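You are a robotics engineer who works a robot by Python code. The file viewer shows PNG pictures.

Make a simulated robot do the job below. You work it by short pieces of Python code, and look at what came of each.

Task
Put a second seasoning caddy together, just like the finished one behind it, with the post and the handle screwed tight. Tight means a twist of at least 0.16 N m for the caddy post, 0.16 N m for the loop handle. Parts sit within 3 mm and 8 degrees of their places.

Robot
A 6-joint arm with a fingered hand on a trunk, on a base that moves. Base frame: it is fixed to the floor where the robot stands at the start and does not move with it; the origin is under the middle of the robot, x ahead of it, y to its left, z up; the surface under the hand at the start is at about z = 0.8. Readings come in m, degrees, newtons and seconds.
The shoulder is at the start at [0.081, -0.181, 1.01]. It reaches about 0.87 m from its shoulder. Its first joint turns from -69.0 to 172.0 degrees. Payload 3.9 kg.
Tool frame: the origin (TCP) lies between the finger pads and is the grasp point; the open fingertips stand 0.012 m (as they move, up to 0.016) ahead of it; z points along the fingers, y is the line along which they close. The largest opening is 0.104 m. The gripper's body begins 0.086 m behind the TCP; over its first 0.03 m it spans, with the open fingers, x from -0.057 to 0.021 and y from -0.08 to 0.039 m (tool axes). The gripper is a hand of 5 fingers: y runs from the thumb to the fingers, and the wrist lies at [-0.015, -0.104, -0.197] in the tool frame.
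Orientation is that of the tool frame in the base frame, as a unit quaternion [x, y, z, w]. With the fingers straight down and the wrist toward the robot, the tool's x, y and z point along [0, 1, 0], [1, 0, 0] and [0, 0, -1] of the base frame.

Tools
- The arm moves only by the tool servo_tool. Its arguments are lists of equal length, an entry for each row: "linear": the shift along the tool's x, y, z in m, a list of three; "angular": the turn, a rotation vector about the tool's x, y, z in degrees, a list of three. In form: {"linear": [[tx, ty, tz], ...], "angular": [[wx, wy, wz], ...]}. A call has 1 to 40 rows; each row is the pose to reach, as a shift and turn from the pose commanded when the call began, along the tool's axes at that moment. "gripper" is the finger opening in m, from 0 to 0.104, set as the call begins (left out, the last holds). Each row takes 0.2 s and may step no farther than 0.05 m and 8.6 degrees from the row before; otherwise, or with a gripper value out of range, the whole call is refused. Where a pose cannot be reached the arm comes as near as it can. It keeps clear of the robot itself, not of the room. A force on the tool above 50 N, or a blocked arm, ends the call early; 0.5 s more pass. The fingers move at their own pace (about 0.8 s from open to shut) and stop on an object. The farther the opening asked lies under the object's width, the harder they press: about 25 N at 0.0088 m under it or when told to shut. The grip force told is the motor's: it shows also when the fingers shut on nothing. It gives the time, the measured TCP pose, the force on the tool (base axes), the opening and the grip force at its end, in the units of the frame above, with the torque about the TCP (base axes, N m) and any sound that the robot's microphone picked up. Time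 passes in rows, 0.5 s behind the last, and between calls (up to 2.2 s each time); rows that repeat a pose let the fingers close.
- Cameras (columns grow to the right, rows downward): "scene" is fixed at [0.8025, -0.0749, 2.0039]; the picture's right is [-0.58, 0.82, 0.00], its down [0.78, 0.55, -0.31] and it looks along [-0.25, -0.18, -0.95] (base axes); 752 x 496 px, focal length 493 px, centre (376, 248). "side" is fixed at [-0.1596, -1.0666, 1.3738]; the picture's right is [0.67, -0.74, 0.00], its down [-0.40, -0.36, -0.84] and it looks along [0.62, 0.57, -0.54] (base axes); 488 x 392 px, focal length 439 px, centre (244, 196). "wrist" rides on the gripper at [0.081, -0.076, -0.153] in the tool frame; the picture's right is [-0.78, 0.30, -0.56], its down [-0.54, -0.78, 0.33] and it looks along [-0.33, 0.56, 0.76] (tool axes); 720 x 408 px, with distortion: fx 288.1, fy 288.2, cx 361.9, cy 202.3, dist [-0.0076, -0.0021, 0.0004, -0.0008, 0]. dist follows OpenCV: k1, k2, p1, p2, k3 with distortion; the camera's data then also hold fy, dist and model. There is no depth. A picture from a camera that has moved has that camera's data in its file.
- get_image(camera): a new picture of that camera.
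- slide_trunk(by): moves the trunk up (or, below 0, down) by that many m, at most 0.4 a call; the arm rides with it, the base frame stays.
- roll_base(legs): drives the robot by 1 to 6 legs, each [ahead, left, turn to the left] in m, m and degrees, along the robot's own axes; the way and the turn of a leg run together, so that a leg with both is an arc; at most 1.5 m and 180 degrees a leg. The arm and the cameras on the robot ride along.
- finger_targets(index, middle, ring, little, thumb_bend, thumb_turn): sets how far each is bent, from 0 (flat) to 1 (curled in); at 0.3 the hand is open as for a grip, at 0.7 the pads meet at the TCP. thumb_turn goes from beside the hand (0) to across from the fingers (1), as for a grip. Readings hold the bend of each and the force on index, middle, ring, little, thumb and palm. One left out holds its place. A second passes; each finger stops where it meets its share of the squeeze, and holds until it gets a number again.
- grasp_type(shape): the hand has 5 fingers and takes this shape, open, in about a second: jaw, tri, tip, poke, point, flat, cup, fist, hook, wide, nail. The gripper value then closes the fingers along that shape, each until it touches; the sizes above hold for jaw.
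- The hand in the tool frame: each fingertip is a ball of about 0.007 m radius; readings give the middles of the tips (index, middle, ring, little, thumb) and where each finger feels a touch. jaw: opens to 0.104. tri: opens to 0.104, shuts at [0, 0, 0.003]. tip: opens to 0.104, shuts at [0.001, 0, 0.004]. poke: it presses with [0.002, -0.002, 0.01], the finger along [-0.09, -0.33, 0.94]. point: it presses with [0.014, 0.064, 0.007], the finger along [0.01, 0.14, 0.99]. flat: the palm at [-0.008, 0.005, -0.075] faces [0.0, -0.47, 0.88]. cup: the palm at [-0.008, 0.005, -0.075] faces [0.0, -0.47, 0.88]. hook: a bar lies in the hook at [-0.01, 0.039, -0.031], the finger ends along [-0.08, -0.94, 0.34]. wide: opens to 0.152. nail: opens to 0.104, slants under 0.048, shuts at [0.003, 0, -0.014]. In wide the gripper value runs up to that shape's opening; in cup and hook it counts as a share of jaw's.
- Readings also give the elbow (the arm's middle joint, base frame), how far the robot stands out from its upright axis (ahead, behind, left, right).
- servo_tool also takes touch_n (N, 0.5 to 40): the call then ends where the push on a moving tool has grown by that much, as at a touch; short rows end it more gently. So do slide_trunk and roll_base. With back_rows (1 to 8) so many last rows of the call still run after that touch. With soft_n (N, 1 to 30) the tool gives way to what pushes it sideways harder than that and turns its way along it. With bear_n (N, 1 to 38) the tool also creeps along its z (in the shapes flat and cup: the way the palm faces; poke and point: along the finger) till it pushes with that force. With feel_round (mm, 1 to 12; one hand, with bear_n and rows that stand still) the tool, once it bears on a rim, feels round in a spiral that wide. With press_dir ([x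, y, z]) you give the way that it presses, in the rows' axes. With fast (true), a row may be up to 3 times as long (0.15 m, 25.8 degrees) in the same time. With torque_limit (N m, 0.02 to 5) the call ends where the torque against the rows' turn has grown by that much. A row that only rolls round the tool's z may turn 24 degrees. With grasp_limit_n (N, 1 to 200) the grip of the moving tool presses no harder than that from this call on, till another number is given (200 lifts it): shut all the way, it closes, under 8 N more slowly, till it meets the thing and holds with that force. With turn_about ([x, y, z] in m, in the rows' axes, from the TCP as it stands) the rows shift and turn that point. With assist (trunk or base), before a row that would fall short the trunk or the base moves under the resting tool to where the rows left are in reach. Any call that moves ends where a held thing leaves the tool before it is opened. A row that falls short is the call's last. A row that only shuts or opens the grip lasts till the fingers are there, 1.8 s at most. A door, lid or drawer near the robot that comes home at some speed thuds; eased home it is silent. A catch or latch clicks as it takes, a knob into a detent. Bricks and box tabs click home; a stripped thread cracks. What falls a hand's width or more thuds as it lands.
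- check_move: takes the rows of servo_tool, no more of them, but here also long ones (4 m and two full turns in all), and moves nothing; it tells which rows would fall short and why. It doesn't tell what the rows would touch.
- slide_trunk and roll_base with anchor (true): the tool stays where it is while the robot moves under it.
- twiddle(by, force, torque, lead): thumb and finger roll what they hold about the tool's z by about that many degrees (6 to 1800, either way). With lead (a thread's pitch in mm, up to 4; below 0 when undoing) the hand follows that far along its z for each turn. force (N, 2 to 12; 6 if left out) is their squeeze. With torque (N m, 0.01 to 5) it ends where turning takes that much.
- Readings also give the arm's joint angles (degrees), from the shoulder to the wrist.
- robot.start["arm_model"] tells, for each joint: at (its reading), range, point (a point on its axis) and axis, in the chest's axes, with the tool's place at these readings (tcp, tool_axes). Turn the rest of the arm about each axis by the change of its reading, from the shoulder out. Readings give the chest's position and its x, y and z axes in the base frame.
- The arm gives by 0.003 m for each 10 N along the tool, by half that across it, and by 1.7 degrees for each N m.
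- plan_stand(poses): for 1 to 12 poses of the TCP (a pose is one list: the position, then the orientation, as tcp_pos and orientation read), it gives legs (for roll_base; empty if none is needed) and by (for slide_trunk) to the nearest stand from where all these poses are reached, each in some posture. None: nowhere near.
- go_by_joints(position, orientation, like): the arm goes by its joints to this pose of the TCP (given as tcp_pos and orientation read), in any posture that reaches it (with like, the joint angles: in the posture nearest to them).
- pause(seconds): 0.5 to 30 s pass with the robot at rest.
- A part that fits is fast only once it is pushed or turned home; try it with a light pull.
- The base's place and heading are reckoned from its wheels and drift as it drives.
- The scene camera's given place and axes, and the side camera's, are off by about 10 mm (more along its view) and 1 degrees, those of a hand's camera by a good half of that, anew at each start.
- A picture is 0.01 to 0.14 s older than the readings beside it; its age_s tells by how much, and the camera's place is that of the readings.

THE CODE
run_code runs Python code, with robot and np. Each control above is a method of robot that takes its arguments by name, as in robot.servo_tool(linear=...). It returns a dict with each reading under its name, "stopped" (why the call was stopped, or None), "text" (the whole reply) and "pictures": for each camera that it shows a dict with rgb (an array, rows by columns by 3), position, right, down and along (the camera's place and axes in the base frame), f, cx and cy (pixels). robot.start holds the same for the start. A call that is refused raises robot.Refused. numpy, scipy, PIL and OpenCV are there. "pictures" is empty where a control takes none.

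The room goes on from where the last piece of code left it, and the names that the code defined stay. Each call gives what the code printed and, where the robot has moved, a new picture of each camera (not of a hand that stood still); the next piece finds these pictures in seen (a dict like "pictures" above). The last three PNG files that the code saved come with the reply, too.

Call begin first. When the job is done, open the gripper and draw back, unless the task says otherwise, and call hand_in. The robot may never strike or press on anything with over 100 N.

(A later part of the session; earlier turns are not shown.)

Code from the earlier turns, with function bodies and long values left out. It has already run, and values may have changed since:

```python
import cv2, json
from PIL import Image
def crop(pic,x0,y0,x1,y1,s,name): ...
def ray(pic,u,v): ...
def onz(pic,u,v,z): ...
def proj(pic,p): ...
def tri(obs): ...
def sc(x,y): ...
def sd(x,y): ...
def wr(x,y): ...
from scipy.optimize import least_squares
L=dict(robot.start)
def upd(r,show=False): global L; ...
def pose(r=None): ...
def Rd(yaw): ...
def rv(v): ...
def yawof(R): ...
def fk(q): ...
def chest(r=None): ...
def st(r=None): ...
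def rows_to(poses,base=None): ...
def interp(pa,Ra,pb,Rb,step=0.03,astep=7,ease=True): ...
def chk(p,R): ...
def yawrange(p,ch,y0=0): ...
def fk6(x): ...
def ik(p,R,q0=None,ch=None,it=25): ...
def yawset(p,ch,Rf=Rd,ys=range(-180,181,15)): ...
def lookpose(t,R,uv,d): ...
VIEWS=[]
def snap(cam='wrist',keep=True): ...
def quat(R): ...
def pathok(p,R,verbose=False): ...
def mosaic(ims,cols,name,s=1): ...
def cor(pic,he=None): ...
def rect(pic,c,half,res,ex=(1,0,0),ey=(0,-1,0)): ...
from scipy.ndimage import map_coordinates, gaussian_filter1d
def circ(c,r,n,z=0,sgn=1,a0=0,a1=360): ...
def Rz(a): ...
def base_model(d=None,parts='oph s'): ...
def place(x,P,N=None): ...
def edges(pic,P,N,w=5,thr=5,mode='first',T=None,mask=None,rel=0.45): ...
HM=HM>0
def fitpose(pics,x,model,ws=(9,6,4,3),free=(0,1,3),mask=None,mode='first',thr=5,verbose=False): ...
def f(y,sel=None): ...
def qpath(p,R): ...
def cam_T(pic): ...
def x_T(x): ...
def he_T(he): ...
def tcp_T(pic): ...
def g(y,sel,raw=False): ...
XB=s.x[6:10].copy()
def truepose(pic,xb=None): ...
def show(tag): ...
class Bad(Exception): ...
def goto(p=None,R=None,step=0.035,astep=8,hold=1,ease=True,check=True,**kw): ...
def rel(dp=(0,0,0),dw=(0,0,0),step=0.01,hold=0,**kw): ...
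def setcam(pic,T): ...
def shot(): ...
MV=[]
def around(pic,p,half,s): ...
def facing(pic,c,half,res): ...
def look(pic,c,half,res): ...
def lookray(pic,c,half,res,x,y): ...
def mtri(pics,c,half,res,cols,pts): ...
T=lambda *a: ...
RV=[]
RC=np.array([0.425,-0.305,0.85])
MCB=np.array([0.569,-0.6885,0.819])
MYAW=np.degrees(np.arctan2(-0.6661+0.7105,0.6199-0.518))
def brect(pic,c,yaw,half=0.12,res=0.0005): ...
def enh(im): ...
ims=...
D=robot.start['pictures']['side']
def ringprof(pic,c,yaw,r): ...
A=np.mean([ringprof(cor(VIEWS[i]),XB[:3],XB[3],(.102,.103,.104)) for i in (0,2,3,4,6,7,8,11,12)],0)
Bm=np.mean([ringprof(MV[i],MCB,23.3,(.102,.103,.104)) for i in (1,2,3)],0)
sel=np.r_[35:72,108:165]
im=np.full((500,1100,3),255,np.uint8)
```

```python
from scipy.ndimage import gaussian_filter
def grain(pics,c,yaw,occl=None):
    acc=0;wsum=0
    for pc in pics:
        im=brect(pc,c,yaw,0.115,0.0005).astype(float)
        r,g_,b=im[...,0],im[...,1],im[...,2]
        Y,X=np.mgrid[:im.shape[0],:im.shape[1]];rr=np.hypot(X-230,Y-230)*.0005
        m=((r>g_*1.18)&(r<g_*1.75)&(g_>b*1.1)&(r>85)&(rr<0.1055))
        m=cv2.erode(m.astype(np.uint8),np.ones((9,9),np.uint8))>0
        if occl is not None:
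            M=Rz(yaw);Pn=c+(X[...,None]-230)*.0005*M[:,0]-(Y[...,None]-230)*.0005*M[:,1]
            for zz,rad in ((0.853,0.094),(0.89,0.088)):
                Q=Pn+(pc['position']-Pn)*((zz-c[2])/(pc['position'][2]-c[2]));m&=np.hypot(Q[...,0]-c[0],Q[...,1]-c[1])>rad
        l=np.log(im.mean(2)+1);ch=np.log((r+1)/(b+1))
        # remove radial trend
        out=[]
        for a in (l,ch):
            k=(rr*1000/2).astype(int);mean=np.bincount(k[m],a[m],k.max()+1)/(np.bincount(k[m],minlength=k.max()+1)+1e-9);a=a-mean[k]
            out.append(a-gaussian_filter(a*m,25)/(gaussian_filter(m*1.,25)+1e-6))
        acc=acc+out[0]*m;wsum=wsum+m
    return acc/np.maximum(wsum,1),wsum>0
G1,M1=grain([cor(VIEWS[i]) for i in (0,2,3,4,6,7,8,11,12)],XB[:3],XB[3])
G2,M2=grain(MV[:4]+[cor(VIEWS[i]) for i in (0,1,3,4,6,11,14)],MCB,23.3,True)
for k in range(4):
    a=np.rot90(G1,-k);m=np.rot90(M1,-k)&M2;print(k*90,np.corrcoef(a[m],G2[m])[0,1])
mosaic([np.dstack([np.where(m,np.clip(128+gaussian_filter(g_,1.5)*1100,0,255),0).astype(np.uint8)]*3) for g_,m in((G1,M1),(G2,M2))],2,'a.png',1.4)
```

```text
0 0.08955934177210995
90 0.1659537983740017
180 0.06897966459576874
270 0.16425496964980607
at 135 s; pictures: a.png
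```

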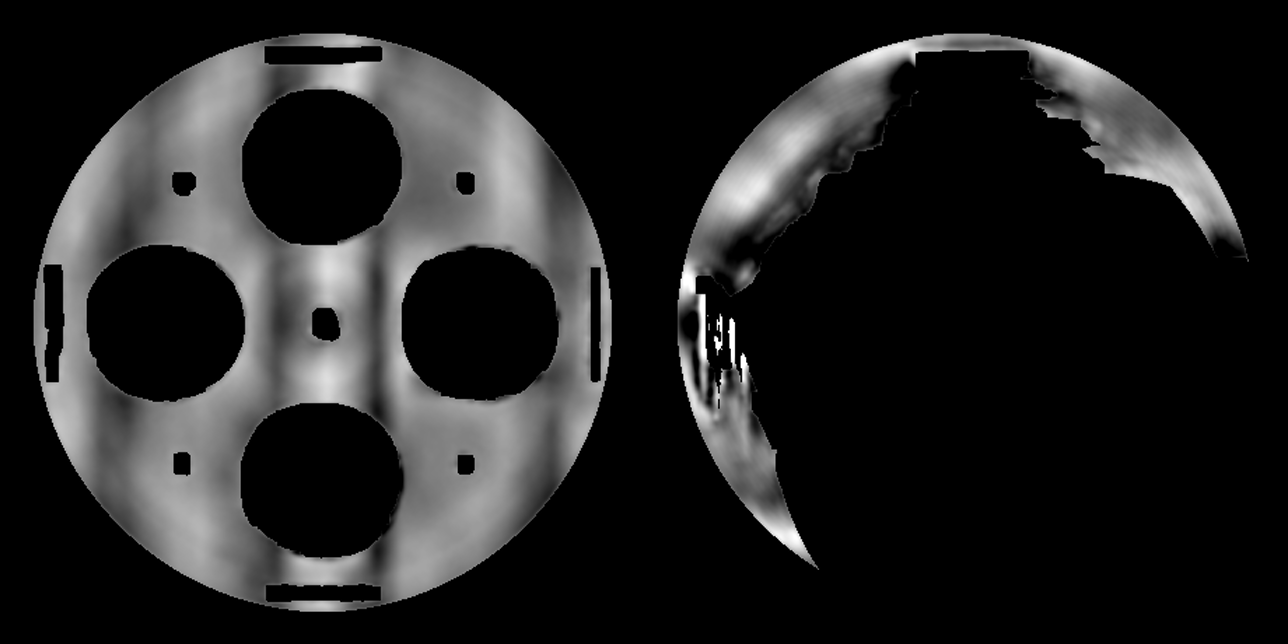

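```python
goto([0.42,-0.42,1.03],Rd(-5))
T=lambda *a:mtri(RV,RC,(0.14,0.11),0.0005,3,a)
print('red L',T((343,350),(944,316),(1498,324),(355,779),(936,771)))
print('red R',T((413,393),(1025,331),(1580,342),(430,814),(1017,792)))
print('brown L',T((80,640),(636,675)))
print('rack corner',T((1032,390),(1586,403),(424,865),(1020,856)))
print('sp1 hole',T((442,267),(1002,210),(1562,220),(443,688),(1006,670)))
print('sp4 hole',T((698,155),(1261,151),(163,557),(712,587)))
print('sp1 top',T((1052,126),(1614,132),(1055,581)))
for hd in (-22.8,-10,0,10):
    M=Rz(hd+22.8);cp,cR=chest();o=np.array(L['robot x, y, heading']);o[2]=0;ch=(o+M@(cp-o),M@cR)
    print(hd,'red',yawset(np.array([0.41,-0.385,0.83]),ch),'| brown',yawset(np.array([0.385,-0.23,0.83]),ch),'| slots',[yawset(place(XB,np.array([[0.0965*np.cos(a),0.0965*np.sin(a),0.02]]))[0],ch) for a in np.radians([0,90,180,270])])
```

```text
Traceback (most recent call last):
  File "code25", line 2, in <module>
    goto([0.42,-0.42,1.03],Rd(-5))
    ~~~~^^^^^^^^^^^^^^^^^^^^^^^^^^
  File "code18", line 9, in goto
    if 'would fall short' in t:raise Bad(t.split('\n')[0])
                               ^^^^^^^^^^^^^^^^^^^^^^^^^^^
Bad: would fall short: row 2, 3, 4, 5, 6, 7 (row 2: the arm would meet the robot's body; short by 0.028 m and 4.0 degrees; another posture of the arm reaches the last pose; with assist the robot looks for a place from which the rows are in reach)
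at 135 s; pictures: scene, wrist, side
```

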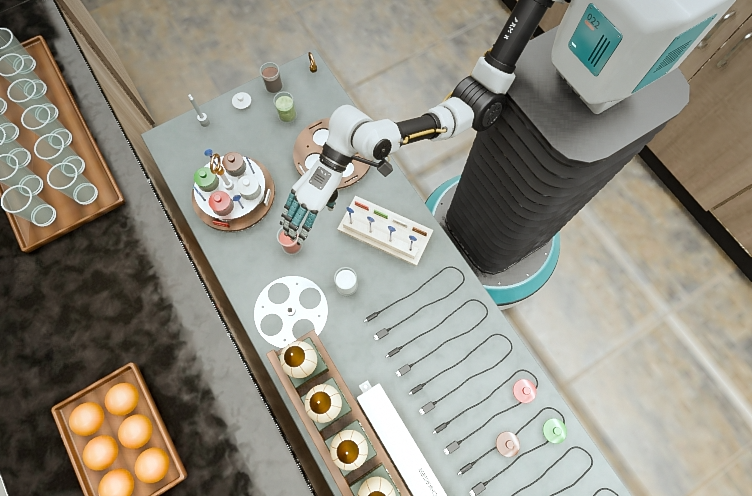

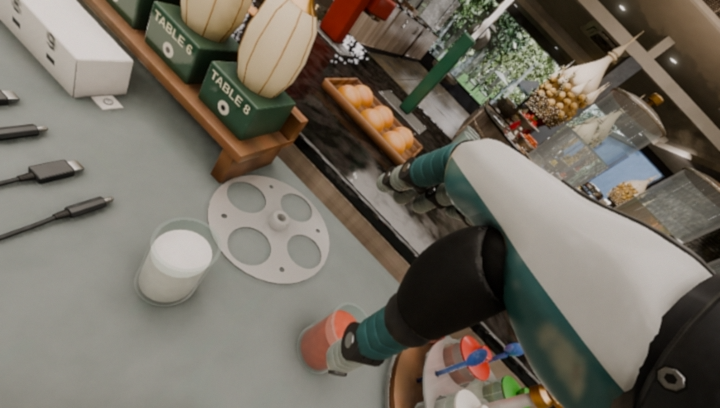

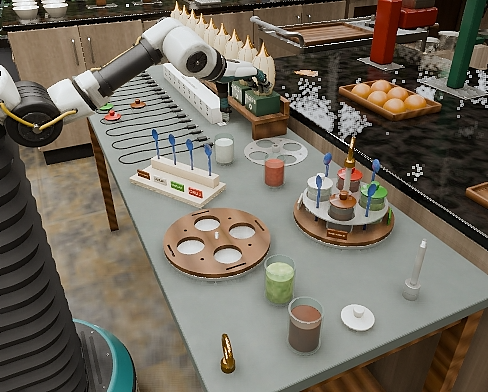

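```python
T=lambda *a:mtri(RV,RC,(0.14,0.11),0.0005,3,a)
print('red L',T((343,350),(944,316),(1498,324),(355,779),(936,771)))
print('red R',T((413,393),(1025,331),(1580,342),(430,814),(1017,792)))
print('brown L',T((80,640),(636,675)))
print('rack corner',T((1032,390),(1586,403),(424,865),(1020,856)))
print('sp1 hole',T((442,267),(1002,210),(1562,220),(443,688),(1006,670)))
print('sp4 hole',T((698,155),(1261,151),(163,557),(712,587)))
print('sp1 top',T((1052,126),(1614,132),(1055,581)))
def stand(x,y,hd,z=1.33):
    # chest pose for a robot stand
    pitch=np.interp(z,[0.9,1.02,1.18,1.33],[27,15.7,4.6,0]);dx=np.interp(z,[0.9,1.02,1.18,1.33],[0.1,0.045,-0.007,-0.032])
    M=Rz(hd);return np.array([x,y,0])+M@[dx,-0.005,z],M@rv([0,pitch,0])
def okq(q,e):return e<1 and -4<q[1]<75 and -112<q[5]<-20 and q[3]>15
def yawset(p,ch,Rf=Rd,ys=range(-180,181,15)):
    ok=[];hd=np.degrees(np.arctan2(ch[1][1,0],ch[1][0,0]))
    for y in ys:
        q,e=ik(np.array(p,float),Rf(y),[20,30,0,95,25,-80,-(y-hd)*0.7],ch,15)
        if okq(q,e): ok.append(y)
    s='';
    for y in ok:
        if y-15 not in ok:s+='%d..'%y
        if y+15 not in ok:s+='%d '%y
    return s or '-'
for sx,sy,hd in ((0,-0.083,0),(0,-0.083,10),(0,-0.083,20),(0,-0.13,15),(0.03,0,0)):
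    ch=stand(sx,sy,hd)
    print(sx,sy,hd,'red',yawset([0.41,-0.385,0.83],ch),'| brown',yawset([0.385,-0.23,0.83],ch),'| slots',[yawset(place(XB,np.array([[0.0965*np.cos(a),0.0965*np.sin(a),0.02]]))[0],ch) for a in np.radians([0,90,180,270])])
```

```text
red L (array([ 0.4014, -0.3696,  0.8333]), array([0.8, 1.1, 1. , 0.5, 1.1]))
red R (array([ 0.4088, -0.4081,  0.8353]), array([0.3, 0.4, 0.8, 0.1, 0.8]))
brown L (array([ 0.3749, -0.2094,  0.8313]), array([0.6, 0.6]))
rack corner (array([ 0.3899, -0.4239,  0.8086]), array([0.5, 0.6, 0.1, 0.6]))
sp1 hole (array([ 0.465 , -0.3796,  0.8401]), array([0.1, 0.7, 0.5, 0.6, 0.6]))
sp4 hole (array([ 0.4364, -0.2176,  0.8408]), array([0.7, 1.5, 0.3, 1.3]))
sp1 top (array([ 0.4715, -0.3821,  0.9114]), array([0.6, 0.7, 0.3]))
0 -0.083 0 red -120..-120 -60..105  | brown 45..105  | slots ['-150..75 ', '-120..105 ', '-105..-15 75..135 ', '-135..-30 30..120 ']
0 -0.083 10 red -105..120  | brown 15..105  | slots ['-180..90 ', '-105..15 45..120 ', '-120..-45 135..165 ', '-165..-90 75..150 ']
0 -0.083 20 red -90..135  | brown 0..120  | slots ['-150..-60 60..105 ', '-105..-30 105..150 ', '-105..-90 ', '120..165 ']
0 -0.13 15 red -105..120  | brown 30..120  | slots ['-120..-15 60..120 ', '-90..15 75..135 ', '-105..-45 165..180 ', '-150..-90 105..135 165..180 ']
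0.03 0 0 red -120..105  | brown 0..105  | slots ['-135..45 ', '-120..105 ', '-135..-75 90..135 ', '-180..-45 15..45 ']
at 135 s; pictures: none, as the robot has not moved
```

```python
goto([0.44,-0.50,1.02],Rd(-15)@rv([-10,0,0]))
goto([0.30,-0.60,0.97],Rd(-40))
ims=[];wims=[]
for sh,w in (('tri',0.024),('tri',0.004),('tip',0.024),('tip',0.004),('nail',0.024),('nail',0.004),('jaw',0.065),('jaw',0.012)):
    if sh!=L['shape']:upd(robot.grasp_type(shape=sh))
    upd(robot.servo_tool(linear=[[0,0,0]]*5,angular=[[0,0,0]]*5,gripper=w));print(sh,w,L['gripper_width'],L['bend'],(np.array(L['fingertips'])*1000).round(1).tolist())
    d=snap('side');p,R=pose();im=rect(d,p-R[:,2]*0.05,0.1,0.0005,R[:,1],R[:,2]).copy()
    for k in range(0,400,20):cv2.line(im,(k,0),(k,8 if k%100 else 18),(255,0,0),1);cv2.line(im,(0,k),(8 if k%100 else 18,k),(255,0,0),1)
    cv2.circle(im,(200,300),2,(255,0,0),-1)
    ims.append(im);wims.append(snap(keep=False)['rgb'][130:380,270:520])
mosaic(ims,4,'a.png');mosaic(wims,4,'b.png',1.5)
```

```text
tri 0.024 0.0223 [0.61, 0.61, 0.95, 0.96, 0.61, 1.0] [[8.1, 19.2, 3.8], [-9.7, 18.9, 4.6], [-25.0, -6.9, -55.3], [-36.5, -8.2, -61.5], [-0.2, -20.4, 2.4]]
tri 0.004 0.0027 [0.68, 0.68, 0.95, 0.96, 0.69, 1.0] [[8.2, 8.6, 3.5], [-8.8, 9.1, 4.4], [-24.8, -7.4, -55.4], [-36.5, -8.2, -61.5], [-0.5, -10.2, 2.6]]
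tip 0.024 0.0231 [0.61, 0.93, 0.95, 0.96, 0.62, 1.0] [[-0.1, 19.4, 3.7], [-8.6, -3.5, -47.0], [-24.8, -7.4, -55.4], [-37.6, -8.2, -61.7], [0.3, -20.1, 2.2]]
tip 0.004 0.004 [0.69, 0.93, 0.95, 0.96, 0.69, 1.0] [[1.6, 8.3, 4.6], [-8.6, -3.5, -47.0], [-24.8, -7.4, -55.4], [-37.6, -8.2, -61.7], [0.5, -9.4, 3.2]]
nail 0.024 0.0245 [0.72, 0.93, 0.95, 0.96, 0.5, 1.0] [[3.3, 19.4, -13.3], [-8.6, -3.5, -47.0], [-25.5, -6.9, -54.7], [-36.2, -8.3, -62.3], [2.4, -19.9, -15.1]]
nail 0.004 0.0048 [0.75, 0.93, 0.95, 0.96, 0.5, 1.0] [[4.1, 10.2, -15.0], [-8.6, -3.5, -47.0], [-25.5, -6.9, -54.7], [-36.2, -8.3, -62.3], [3.1, -10.0, -15.5]]
jaw 0.065 0.0657 [0.45, 0.45, 0.45, 0.45, 0.45, 0.99] [[6.0, 39.0, 4.1], [-11.6, 39.8, 3.7], [-26.9, 40.8, 0.3], [-42.6, 40.8, -12.0], [0.3, -40.3, 3.1]]
jaw 0.012 0.0115 [0.66, 0.65, 0.65, 0.65, 0.66, 1.0] [[6.4, 13.4, 4.2], [-10.5, 12.8, 3.7], [-27.6, 13.8, 0.1], [-43.0, 16.1, -12.3], [-0.4, -14.0, 2.6]]
at 159 s; pictures: scene, wrist, side, a.png, b.png
```

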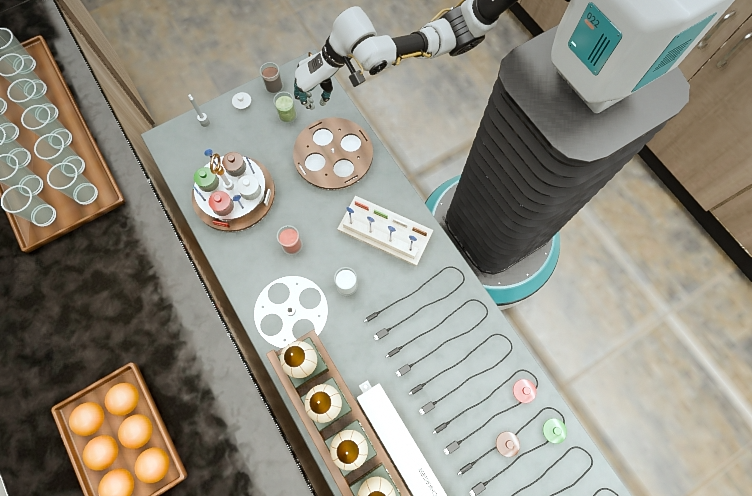

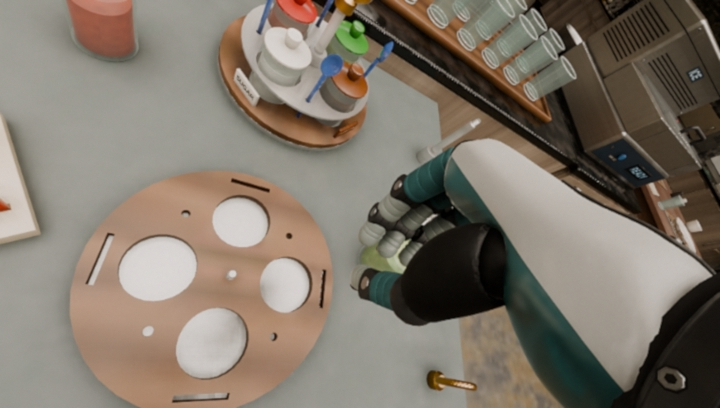

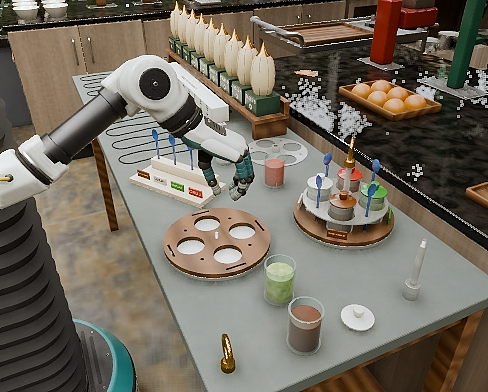

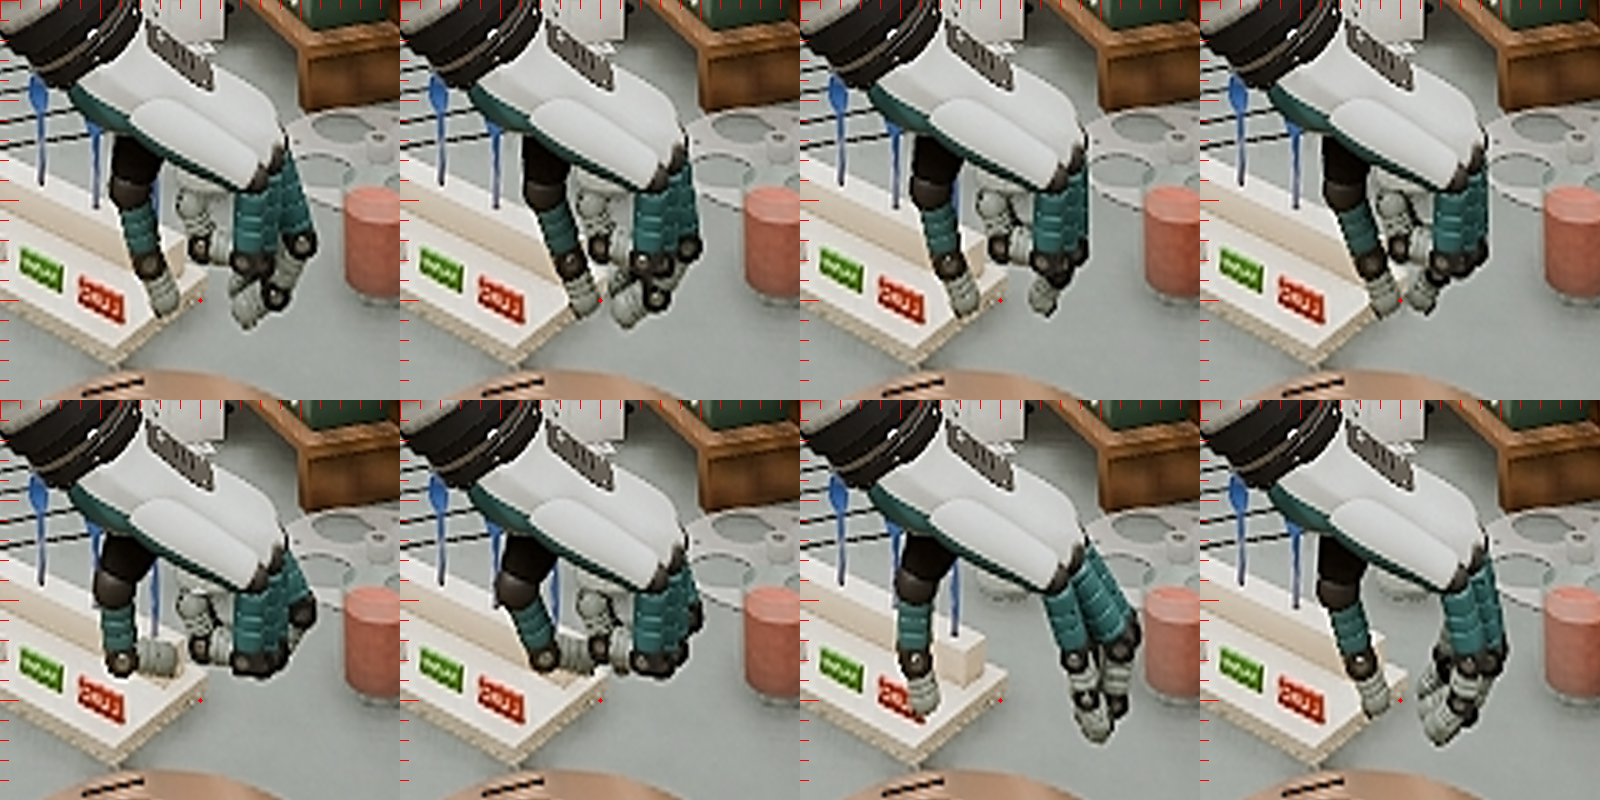

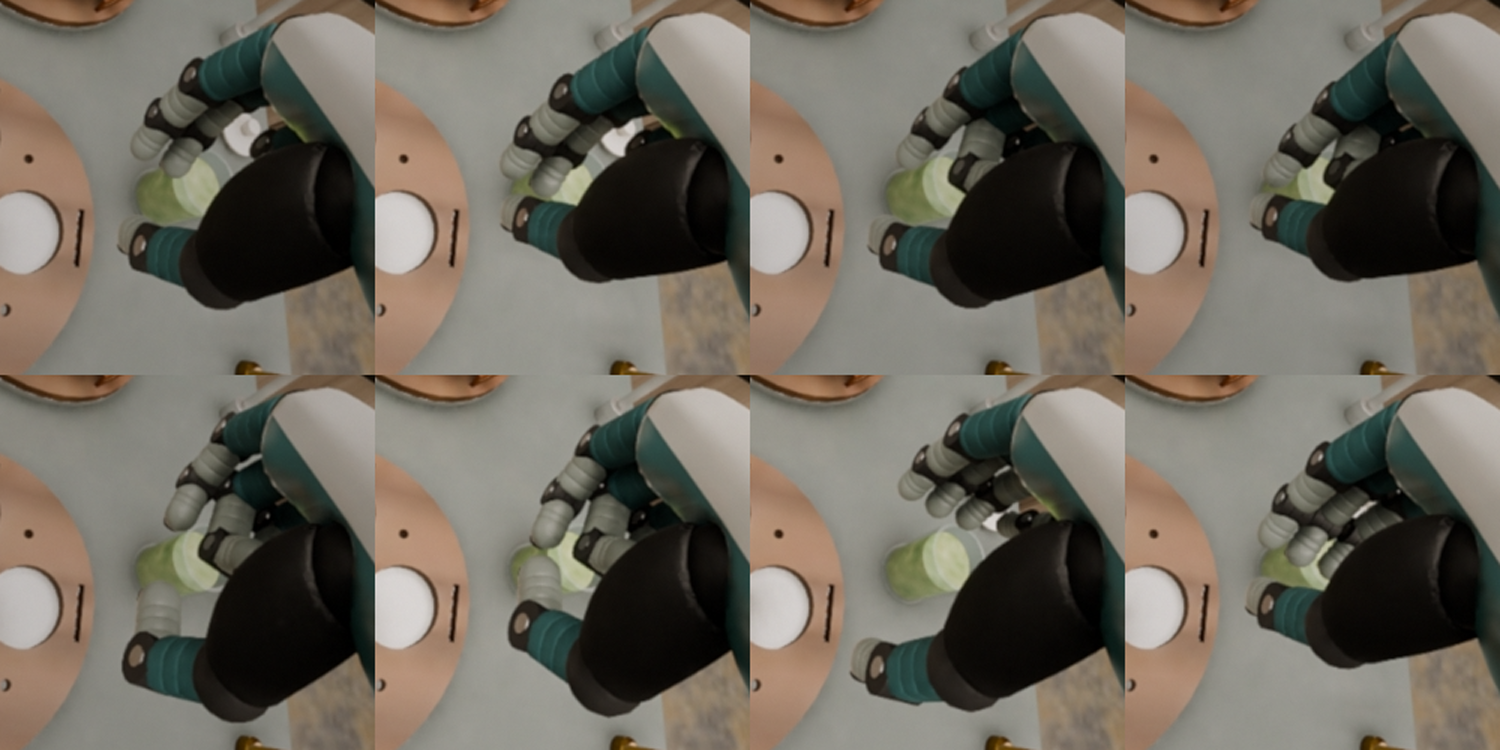

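```python
upd(robot.grasp_type(shape='tri'));upd(robot.servo_tool(linear=[[0,0,0]]*4,angular=[[0,0,0]]*4,gripper=0.016))
goto([0.33,-0.58,1.02],Rd(-22))
def turnto(hd):
    d=hd-L['robot x, y, heading'][2];r=upd(robot.roll_base(legs=[[0,0,float(d)]]));print('odo',r['robot x, y, heading']);return r
turnto(5);st()
RV=[]
for y,tl,p in [(11,0,[0.45,-0.42,1.0]),(11,0,[0.53,-0.40,1.0]),(11,0,[0.56,-0.33,1.0]),(45,0,[0.50,-0.33,1.0]),(11,-10,[0.42,-0.38,0.98]),(11,0,[0.38,-0.40,0.93])]:
    try:
        goto(p,Rd(y)@rv([tl,0,0]));RV.append(shot());print(L['joint angles'])
    except Bad as e:print(y,e)
LC=np.array([0.398,-0.35,0.825])
mosaic([look(v,LC,(0.09,0.07),0.0003) for v in RV],3,'a.png')
```

```text
odo [-0.0024, -0.083, 5.3]
p [ 0.5252 -0.3683  1.0203] yaw 6.0 z [-0.001  0.001 -1.   ] F [0.4, -0.2, -0.2] M [0.03, -0.03, 0.01] w 0.0163 g 0.0 q [17.9, 24.5, 0.0, 111.6, 23.5, -90.5, 8.2]
[-8.7, 58.0, 0.0, 123.2, 43.2, -65.0, 24.3]
[15.8, 31.6, 0.0, 107.2, 32.7, -83.1, 3.9]
[23.9, 15.1, 0.0, 101.9, 17.9, -88.2, -1.8]
[17.3, 30.1, 0.0, 109.8, 51.3, -90.4, -23.2]
[-23.5, 54.3, 0.0, 129.8, 24.2, -50.1, 33.9]
[-27.9, 54.8, 0.0, 127.6, 27.8, -53.6, 31.1]
at 177 s; pictures: scene, wrist, side, a.png
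```

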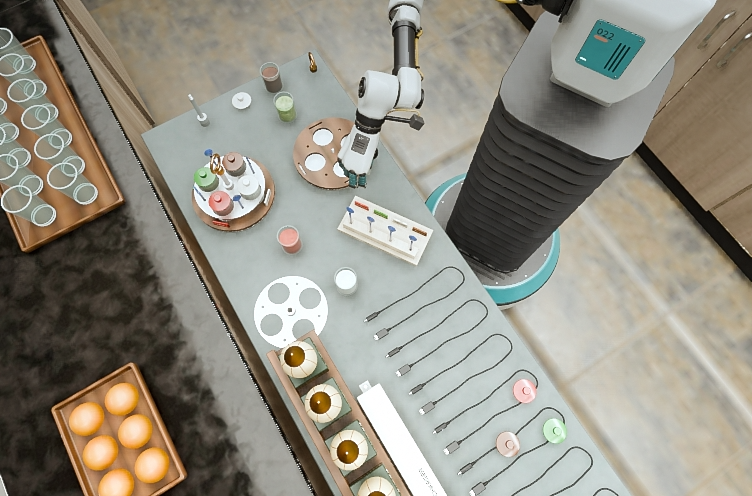

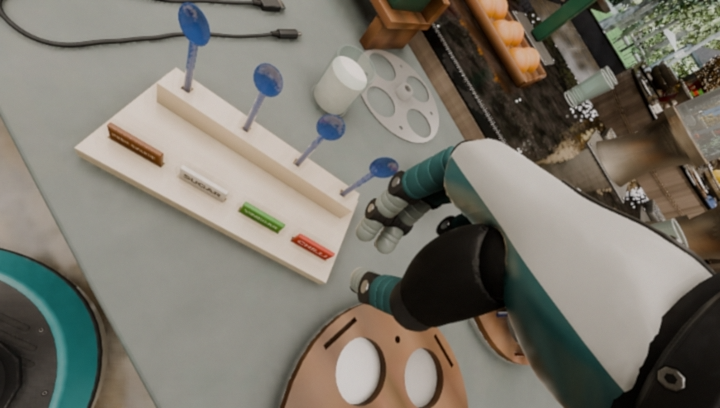

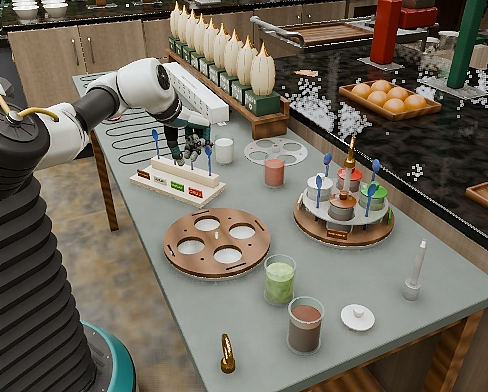

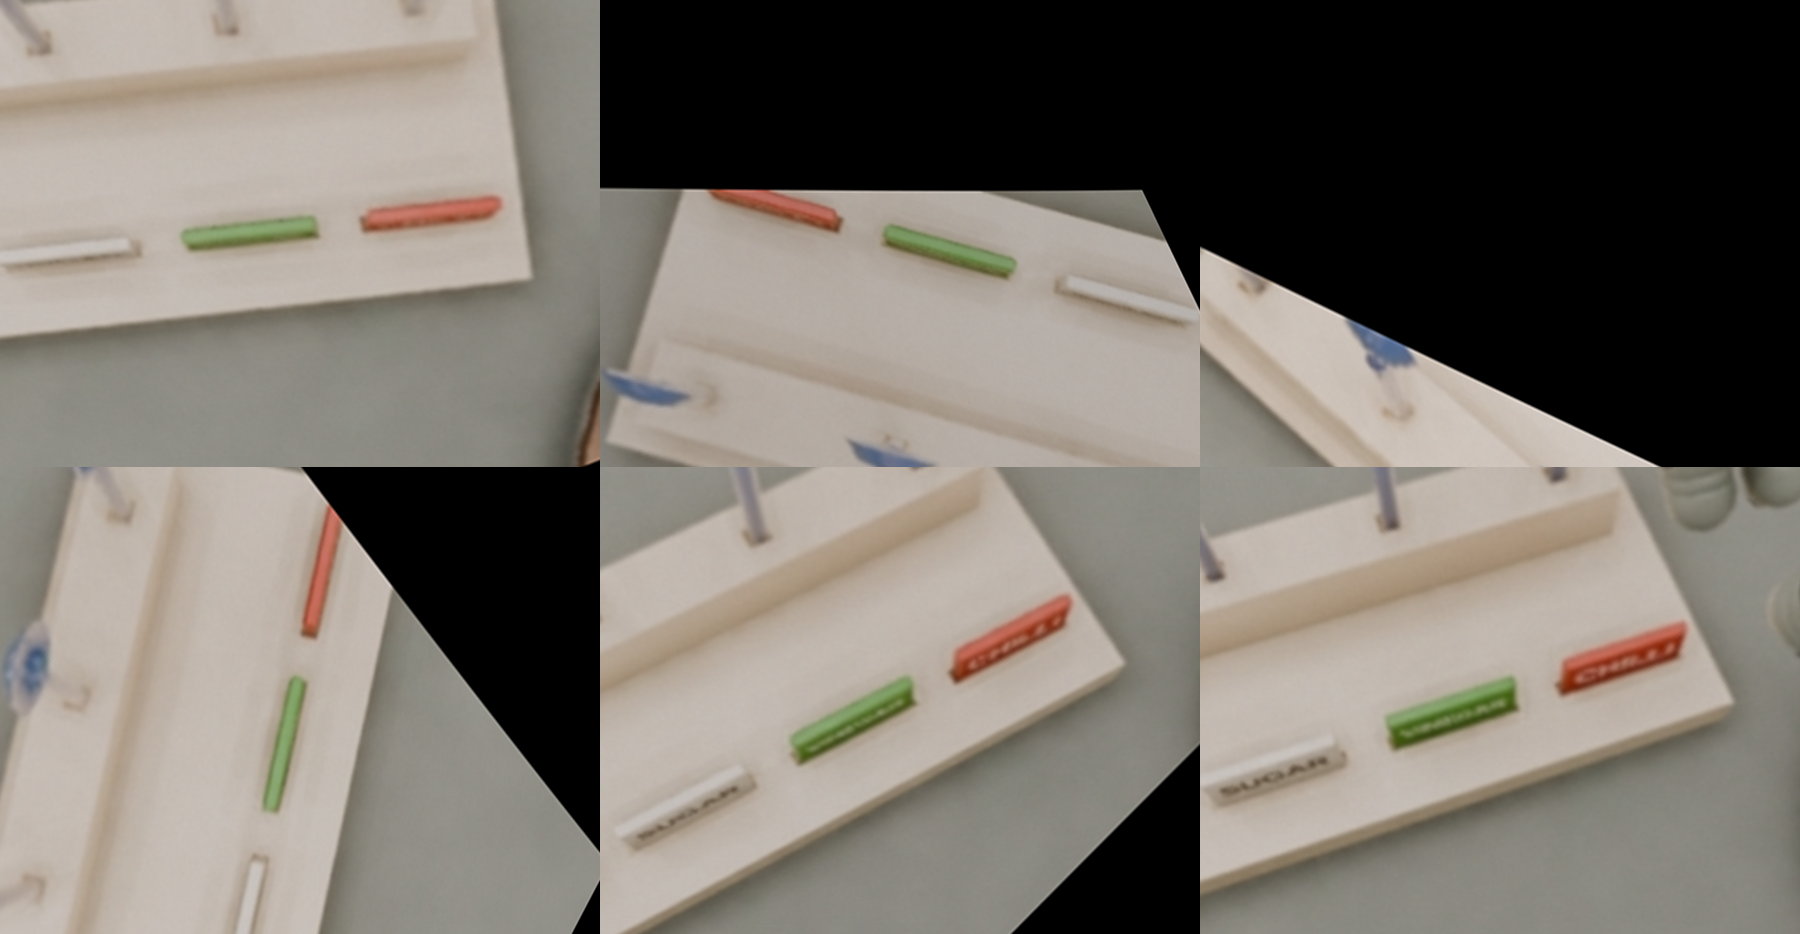

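```python
goto([0.38,-0.40,0.99]);
RV2=[]
for y,tl,p in [(-30,(0,0),[0.50,-0.42,0.99]),(-75,(0,0),[0.50,-0.42,0.985]),(-75,(0,-20),[0.47,-0.42,0.985]),(-79,(-20,0),[0.40,-0.42,0.985])]:
    try:
        goto(p,Rd(y)@rv([tl[0],tl[1],0]));RV2.append(shot());print(L['joint angles'],RV2[-1]['position'])
    except Bad as e:print(y,e)
LC2=np.array([0.43,-0.37,0.86])
mosaic([look(v,LC2,(0.09,0.08),0.0003) for v in RV2],2,'a.png')
```

```text
Traceback (most recent call last):
  File "code29", line 2, in <module>
    goto([0.38,-0.40,0.99]);
    ~~~~^^^^^^^^^^^^^^^^^^^
  File "code18", line 9, in goto
    if 'would fall short' in t:raise Bad(t.split('\n')[0])
                               ^^^^^^^^^^^^^^^^^^^^^^^^^^^
Bad: would fall short: row 2, 3, 4 (row 2: the arm can't take that pose from this posture; short by 0.019 m and 0.0 degrees; the last pose is in reach with the trunk moved by -0.4 m; with assist the robot looks for a place from which the rows are in reach)
at 177 s; pictures: scene, wrist, side
```

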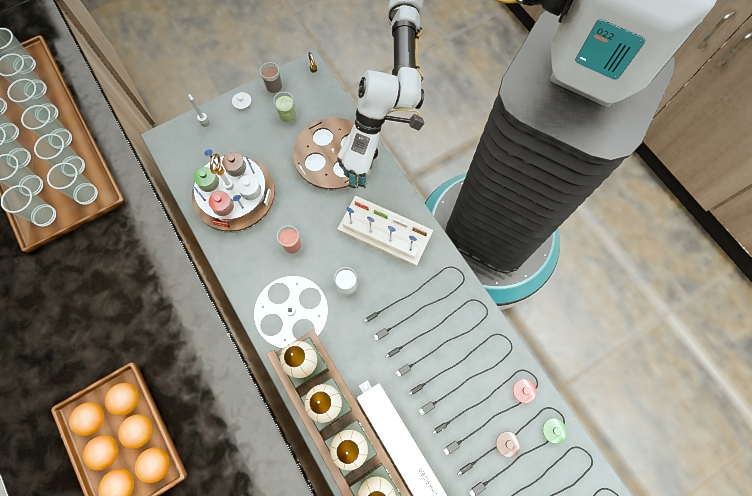

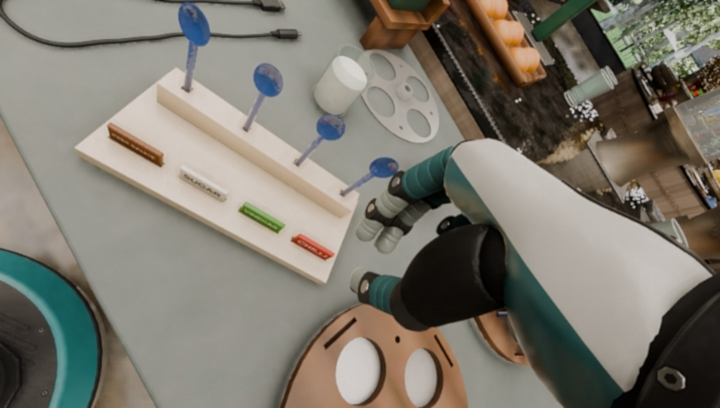

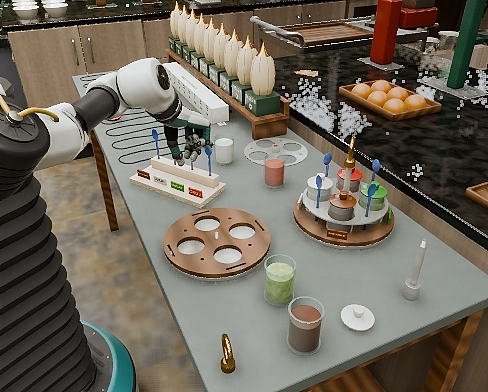

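```python
goto([0.39,-0.365,0.965]);goto([0.47,-0.39,0.985])
RV2=[]
for y,tl,p in [(-30,(0,0),[0.52,-0.42,0.99]),(-75,(0,0),[0.52,-0.40,0.985]),(-75,(0,-20),[0.49,-0.39,0.985]),(-79,(-15,0),[0.46,-0.46,0.985])]:
    try:
        goto(p,Rd(y)@rv([tl[0],tl[1],0]));RV2.append(shot());print(L['joint angles'],RV2[-1]['position'])
    except Bad as e:print(y,e)
LC2=np.array([0.43,-0.37,0.86])
mosaic([look(v,LC2,(0.09,0.08),0.0003) for v in RV2],2,'a.png')
```

```text
[16.9, 19.1, 0.0, 104.4, -1.6, -90.9, 33.9] [ 0.4979 -0.3095  1.138 ]
[27.2, 4.6, 0.0, 87.9, -33.1, -103.9, 67.2] [ 0.5808 -0.306   1.1353]
[32.9, 1.4, 0.0, 75.8, -43.1, -113.2, 56.7] [ 0.5948 -0.2843  1.0955]
[14.5, 8.2, 0.0, 97.5, -44.3, -99.7, 70.0] [ 0.5184 -0.335   1.1099]
at 187 s; pictures: scene, wrist, side, a.png
```

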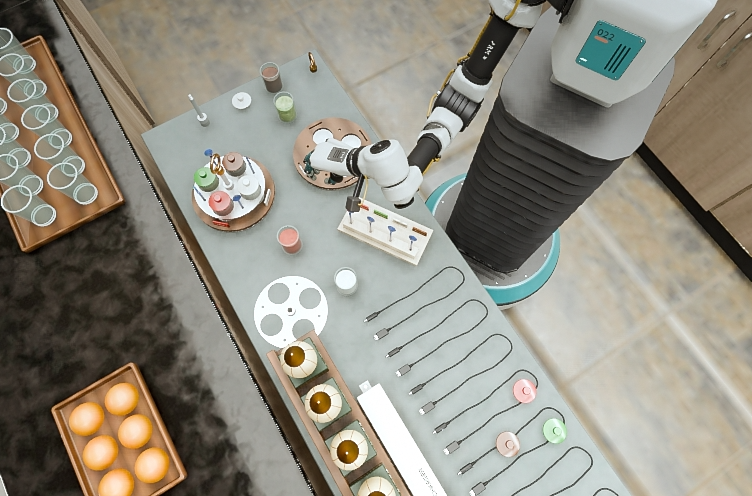

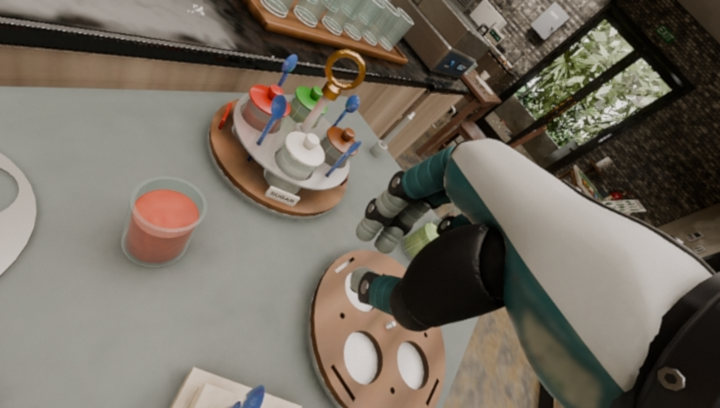

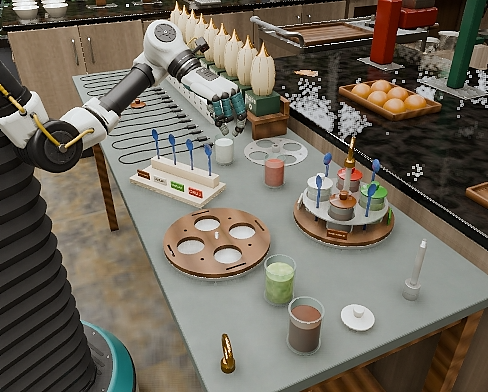

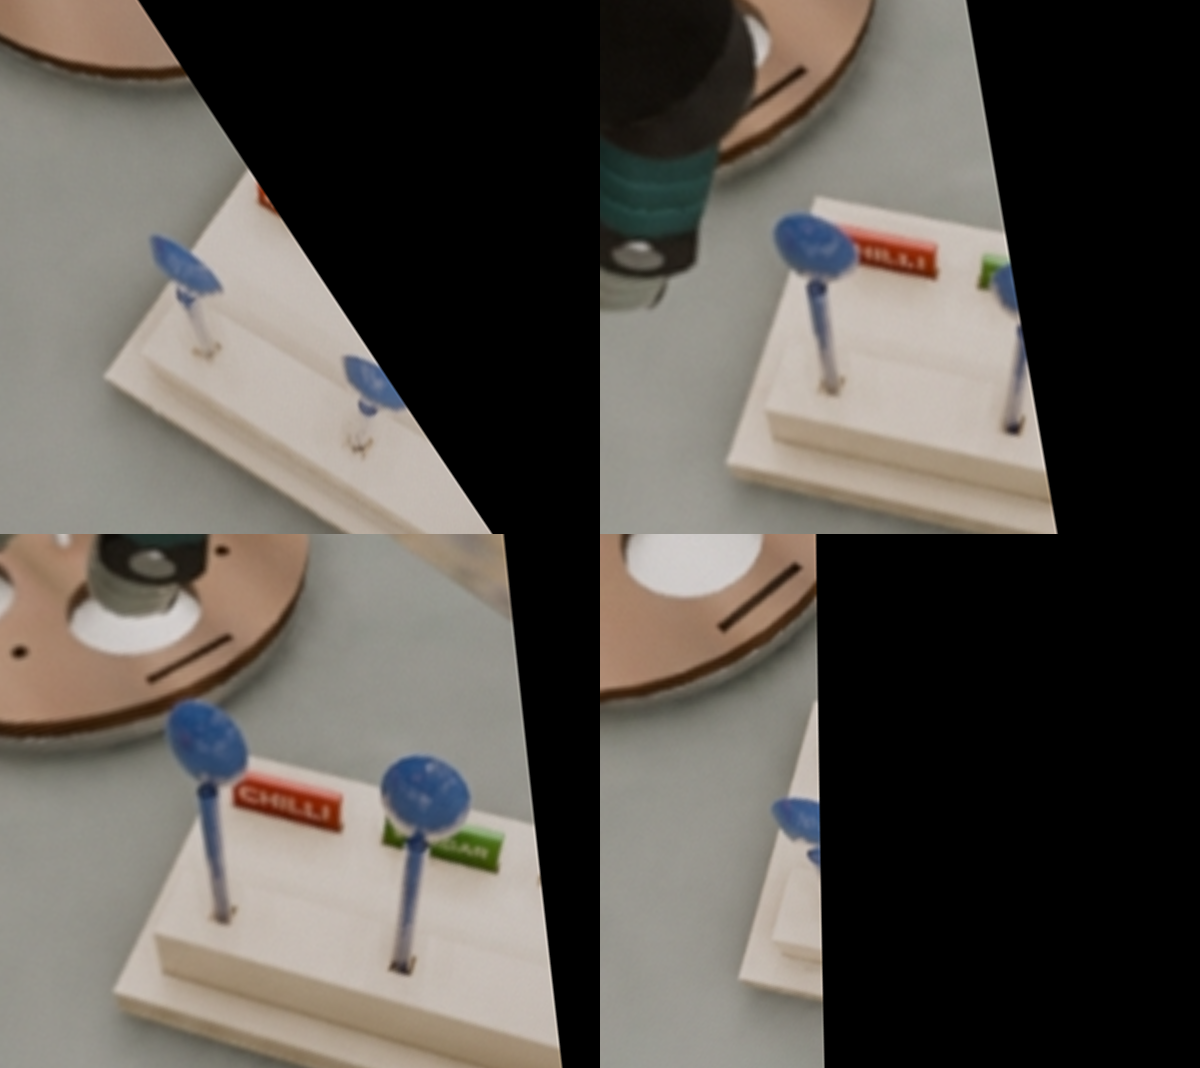

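```python
def box_sil(cam,T,dims,zmin=None,ds=0.002,skip_bottom=False):
    """box centred on top face: x length, y thickness, z from -h..0. returns local pts, world normal, world tangent"""
    l,t,h=dims;c=np.linalg.inv(T)@np.r_[cam,1];c=c[:3]
    lo=np.array([-l/2,-t/2,-h]);hi=np.array([l/2,t/2,0.]);out=[]
    for ax in range(3):
        a,b=[k for k in range(3) if k!=ax]
        for sa in(0,1):
            for sb in(0,1):
                va=(c[a]>hi[a]) if sa else (c[a]<lo[a]);vb=(c[b]>hi[b]) if sb else (c[b]<lo[b])
                if va==vb:continue
                if skip_bottom and b==2 and sb==0:continue
                n=max(1,int((hi[ax]-lo[ax]-0.002)/ds))
                for k in range(n):
                    u=np.zeros(3);u[a]=sa;u[b]=sb;u[ax]=(0.001+(k+.5)/n*(hi[ax]-lo[ax]-0.002))/(hi[ax]-lo[ax])
                    N=np.zeros(3);N[a]=2*sa-1;N[b]=2*sb-1;Tn=np.zeros(3);Tn[ax]=1
                    out.append((u,N,Tn))
    U,N,Tn=map(np.array,zip(*out));return U,N@T[:3,:3].T,Tn@T[:3,:3].T
def box_pts(T,dims,U):
    l,t,h=dims;return (np.array([-l/2,-t/2,-h])+U*np.array([l,t,h]))@T[:3,:3].T+T[:3,3]
def lab_T(x):
    # x: centre of top, yaw of normal, lean about length, roll about normal
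    T=np.eye(4);T[:3,:3]=Rz(x[3]-90)@rv([x[4],0,0])@rv([0,x[5],0]);T[:3,3]=x[:3];return T
def fit_rack_label(pics,x,dims,free=(0,1,2,3),ws=(5,3,2.5),thr=5):
    x=np.r_[x,dims].astype(float);free=list(free)
    for w in ws:
        obs=[]
        for pc in pics:
            U,N,Tn=box_sil(pc['position'],lab_T(x),x[6:9],skip_bottom=True)
            uv,n,ok=edges(pc,box_pts(lab_T(x),x[6:9],U),-N,w=w,thr=thr,mode='first',T=Tn,mask=pc.get('mask'));obs.append((U[ok],uv[ok],n[ok]))
        def f(y):
            xx=x.copy();xx[free]=y
            return np.concatenate([np.sum((proj(pc,box_pts(lab_T(xx),xx[6:9],U))-uv)*n,1) for pc,(U,uv,n) in zip(pics,obs) if len(U)])
        s=least_squares(f,x[free],loss='cauchy',f_scale=max(.5,w/5),x_scale=[1 if i in(3,4,5) else 1e-3 for i in free]);x[free]=s.x
    return x,round(np.median(np.abs(s.fun)),2),len(s.fun)
def draw(pic,c,half,s,polys,cols=[(0,255,255),(255,255,0),(255,0,255),(0,0,255)]):
    im,(x0,y0,s)=around(pic,c,half,s);im=im.copy()
    for i,Pw in enumerate(polys):
        uv=(proj(pic,Pw)-[x0,y0])*s
        for u in uv:cv2.circle(im,(int(round(u[0]*4)),int(round(u[1]*4))),4,cols[i%len(cols)],-1,cv2.LINE_AA,2)
    return im
def box_wire(T,dims):
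    U=[]
    for ax in range(3):
        a,b=[k for k in range(3) if k!=ax]
        for sa in(0,1):
            for sb in(0,1):
                for t in np.linspace(0,1,max(2,int(dims[ax]/0.002))):u=np.zeros(3);u[a]=sa;u[b]=sb;u[ax]=t;U.append(u)
    return box_pts(T,dims,np.array(U))
pics=[RV[0],RV[1],RV[3],RV[4],RV[5],RV2[2]]
LX={}
for n,c in dict(red=(0.405,-0.388),green=(0.396,-0.336)).items():
    x,m,k=fit_rack_label(pics,[c[0],c[1],0.831,10,0,0],[0.039,0.0035,0.016],free=(0,1,2,3,4,6,7),ws=(7,5,3,2.5));print(n,x,m,k);LX[n]=x
mosaic([draw(pc,(LX['red'][:3]+LX['green'][:3])/2,(70,55),4,[box_wire(lab_T(x),x[6:9]) for x in LX.values()]) for pc in pics],3,'a.png')
print([fitpose([pc],XB,base_model(),ws=(6,4,3),mask=HM) for pc in (RV[5],RV2[2],RV2[3])])
```

```text
red [ 0.4041 -0.3889  0.8368 10.7506 10.9601  0.      0.0373  0.0056  0.016 ] 0.43 146
green [ 0.397  -0.3352  0.8313  9.6986  2.3682  0.      0.0391  0.0055  0.016 ] 0.24 191
[(array([  0.3227,  -0.5478,   0.819 , -22.9099]), np.float64(0.2014519120350512), 90), (array([  0.3205,  -0.5458,   0.819 , -22.5666]), np.float64(0.29097113690595516), 303), (array([  0.3203,  -0.5453,   0.819 , -22.8494]), np.float64(0.16716838819441276), 212)]
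at 187 s; pictures: a.png
```

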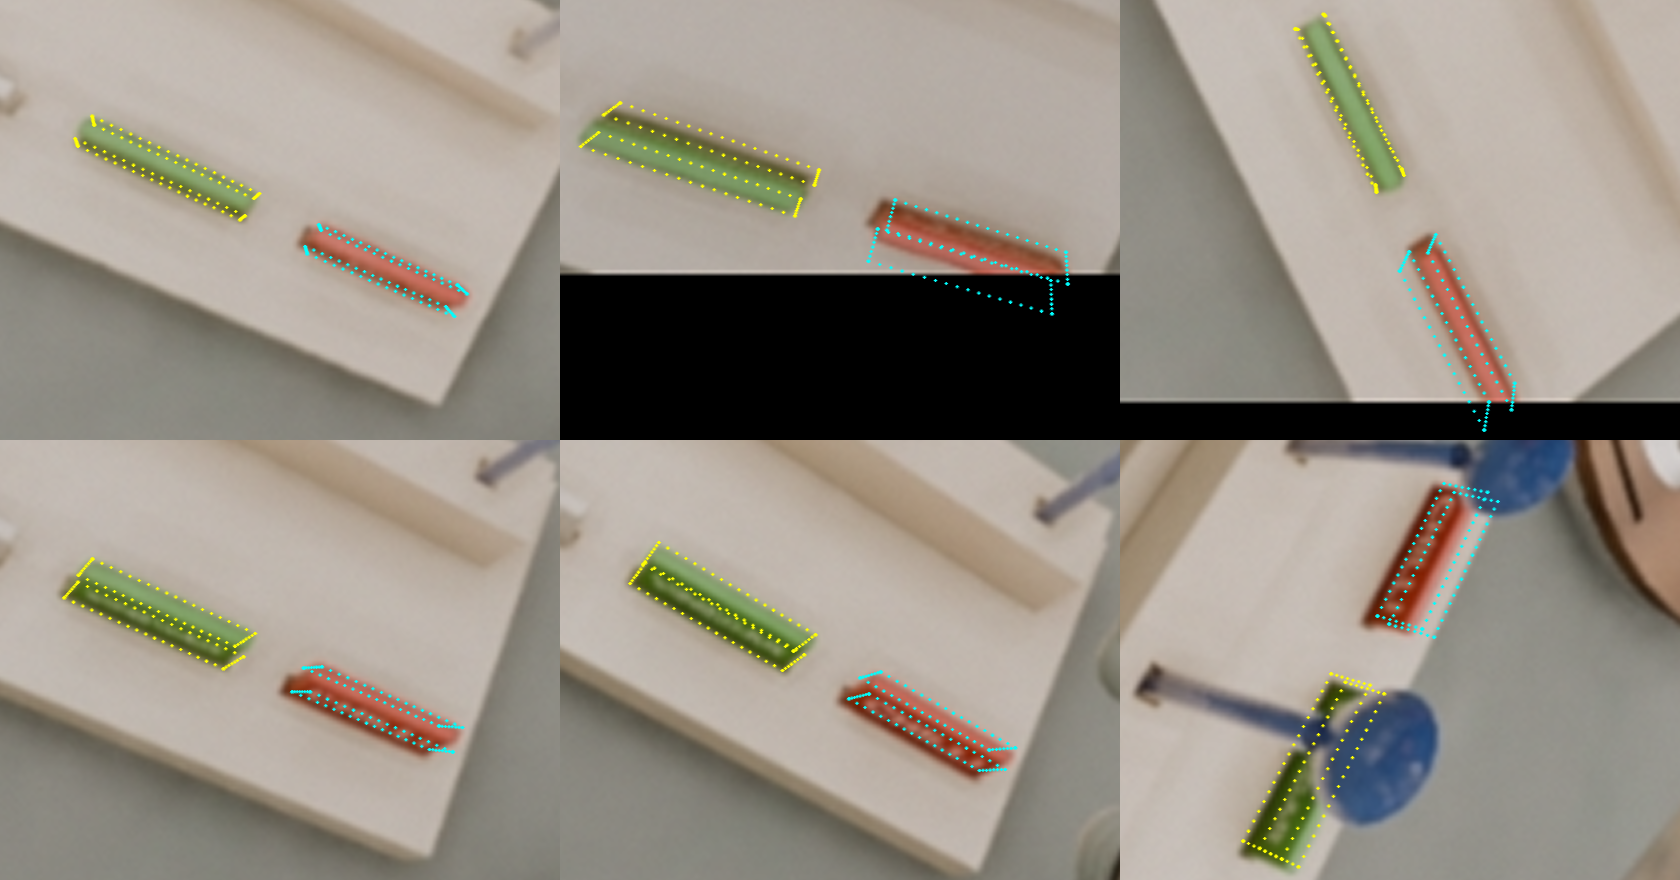

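```python
goto([0.50,-0.41,0.985],Rd(-35));goto([0.45,-0.38,0.975],Rd(10));goto([0.39,-0.37,0.96],Rd(10))
goto([0.395,-0.388,0.90],Rd(10),step=0.02)
goto([0.402,-0.388,0.853],Rd(10),step=0.015,touch_n=4);st()
pc=shot();pc['mask']=None
x,m,k=fit_rack_label([pc],[0.4055,-0.388,0.831,10,0,0],[0.039,0.004,0.018],free=(0,1,3),ws=(4,3,2.5));print(x,m,k)
xg,m,k=fit_rack_label([pc],[0.397,-0.335,0.831,10,0,0],[0.039,0.004,0.018],free=(0,1,3),ws=(4,3,2.5));print(xg,m,k)
a=draw(pc,x[:3],(110,80),5,[box_wire(lab_T(x),x[6:9]),box_wire(lab_T(xg),x[6:9]),pc['tips']@pc['T'][:3,:3].T+pc['T'][:3,3]]);Image.fromarray(a).save('a.png')
```

```text
p [ 0.4023 -0.3883  0.8528] yaw 10.0 z [-0.002  0.001 -1.   ] F [-0.3, -0.3, -0.8] M [0.01, 0.0, -0.04] w 0.0163 g 0.0 q [-15.8, 30.4, 0.0, 113.9, 24.1, -58.2, 8.3]
[ 0.4066 -0.3899  0.831   9.7282  0.      0.      0.039   0.004   0.018 ] 0.06 33
[ 0.3975 -0.3351  0.831   9.5045  0.      0.      0.039   0.004   0.018 ] 0.05 35
at 197 s; pictures: scene, wrist, side, a.png
```

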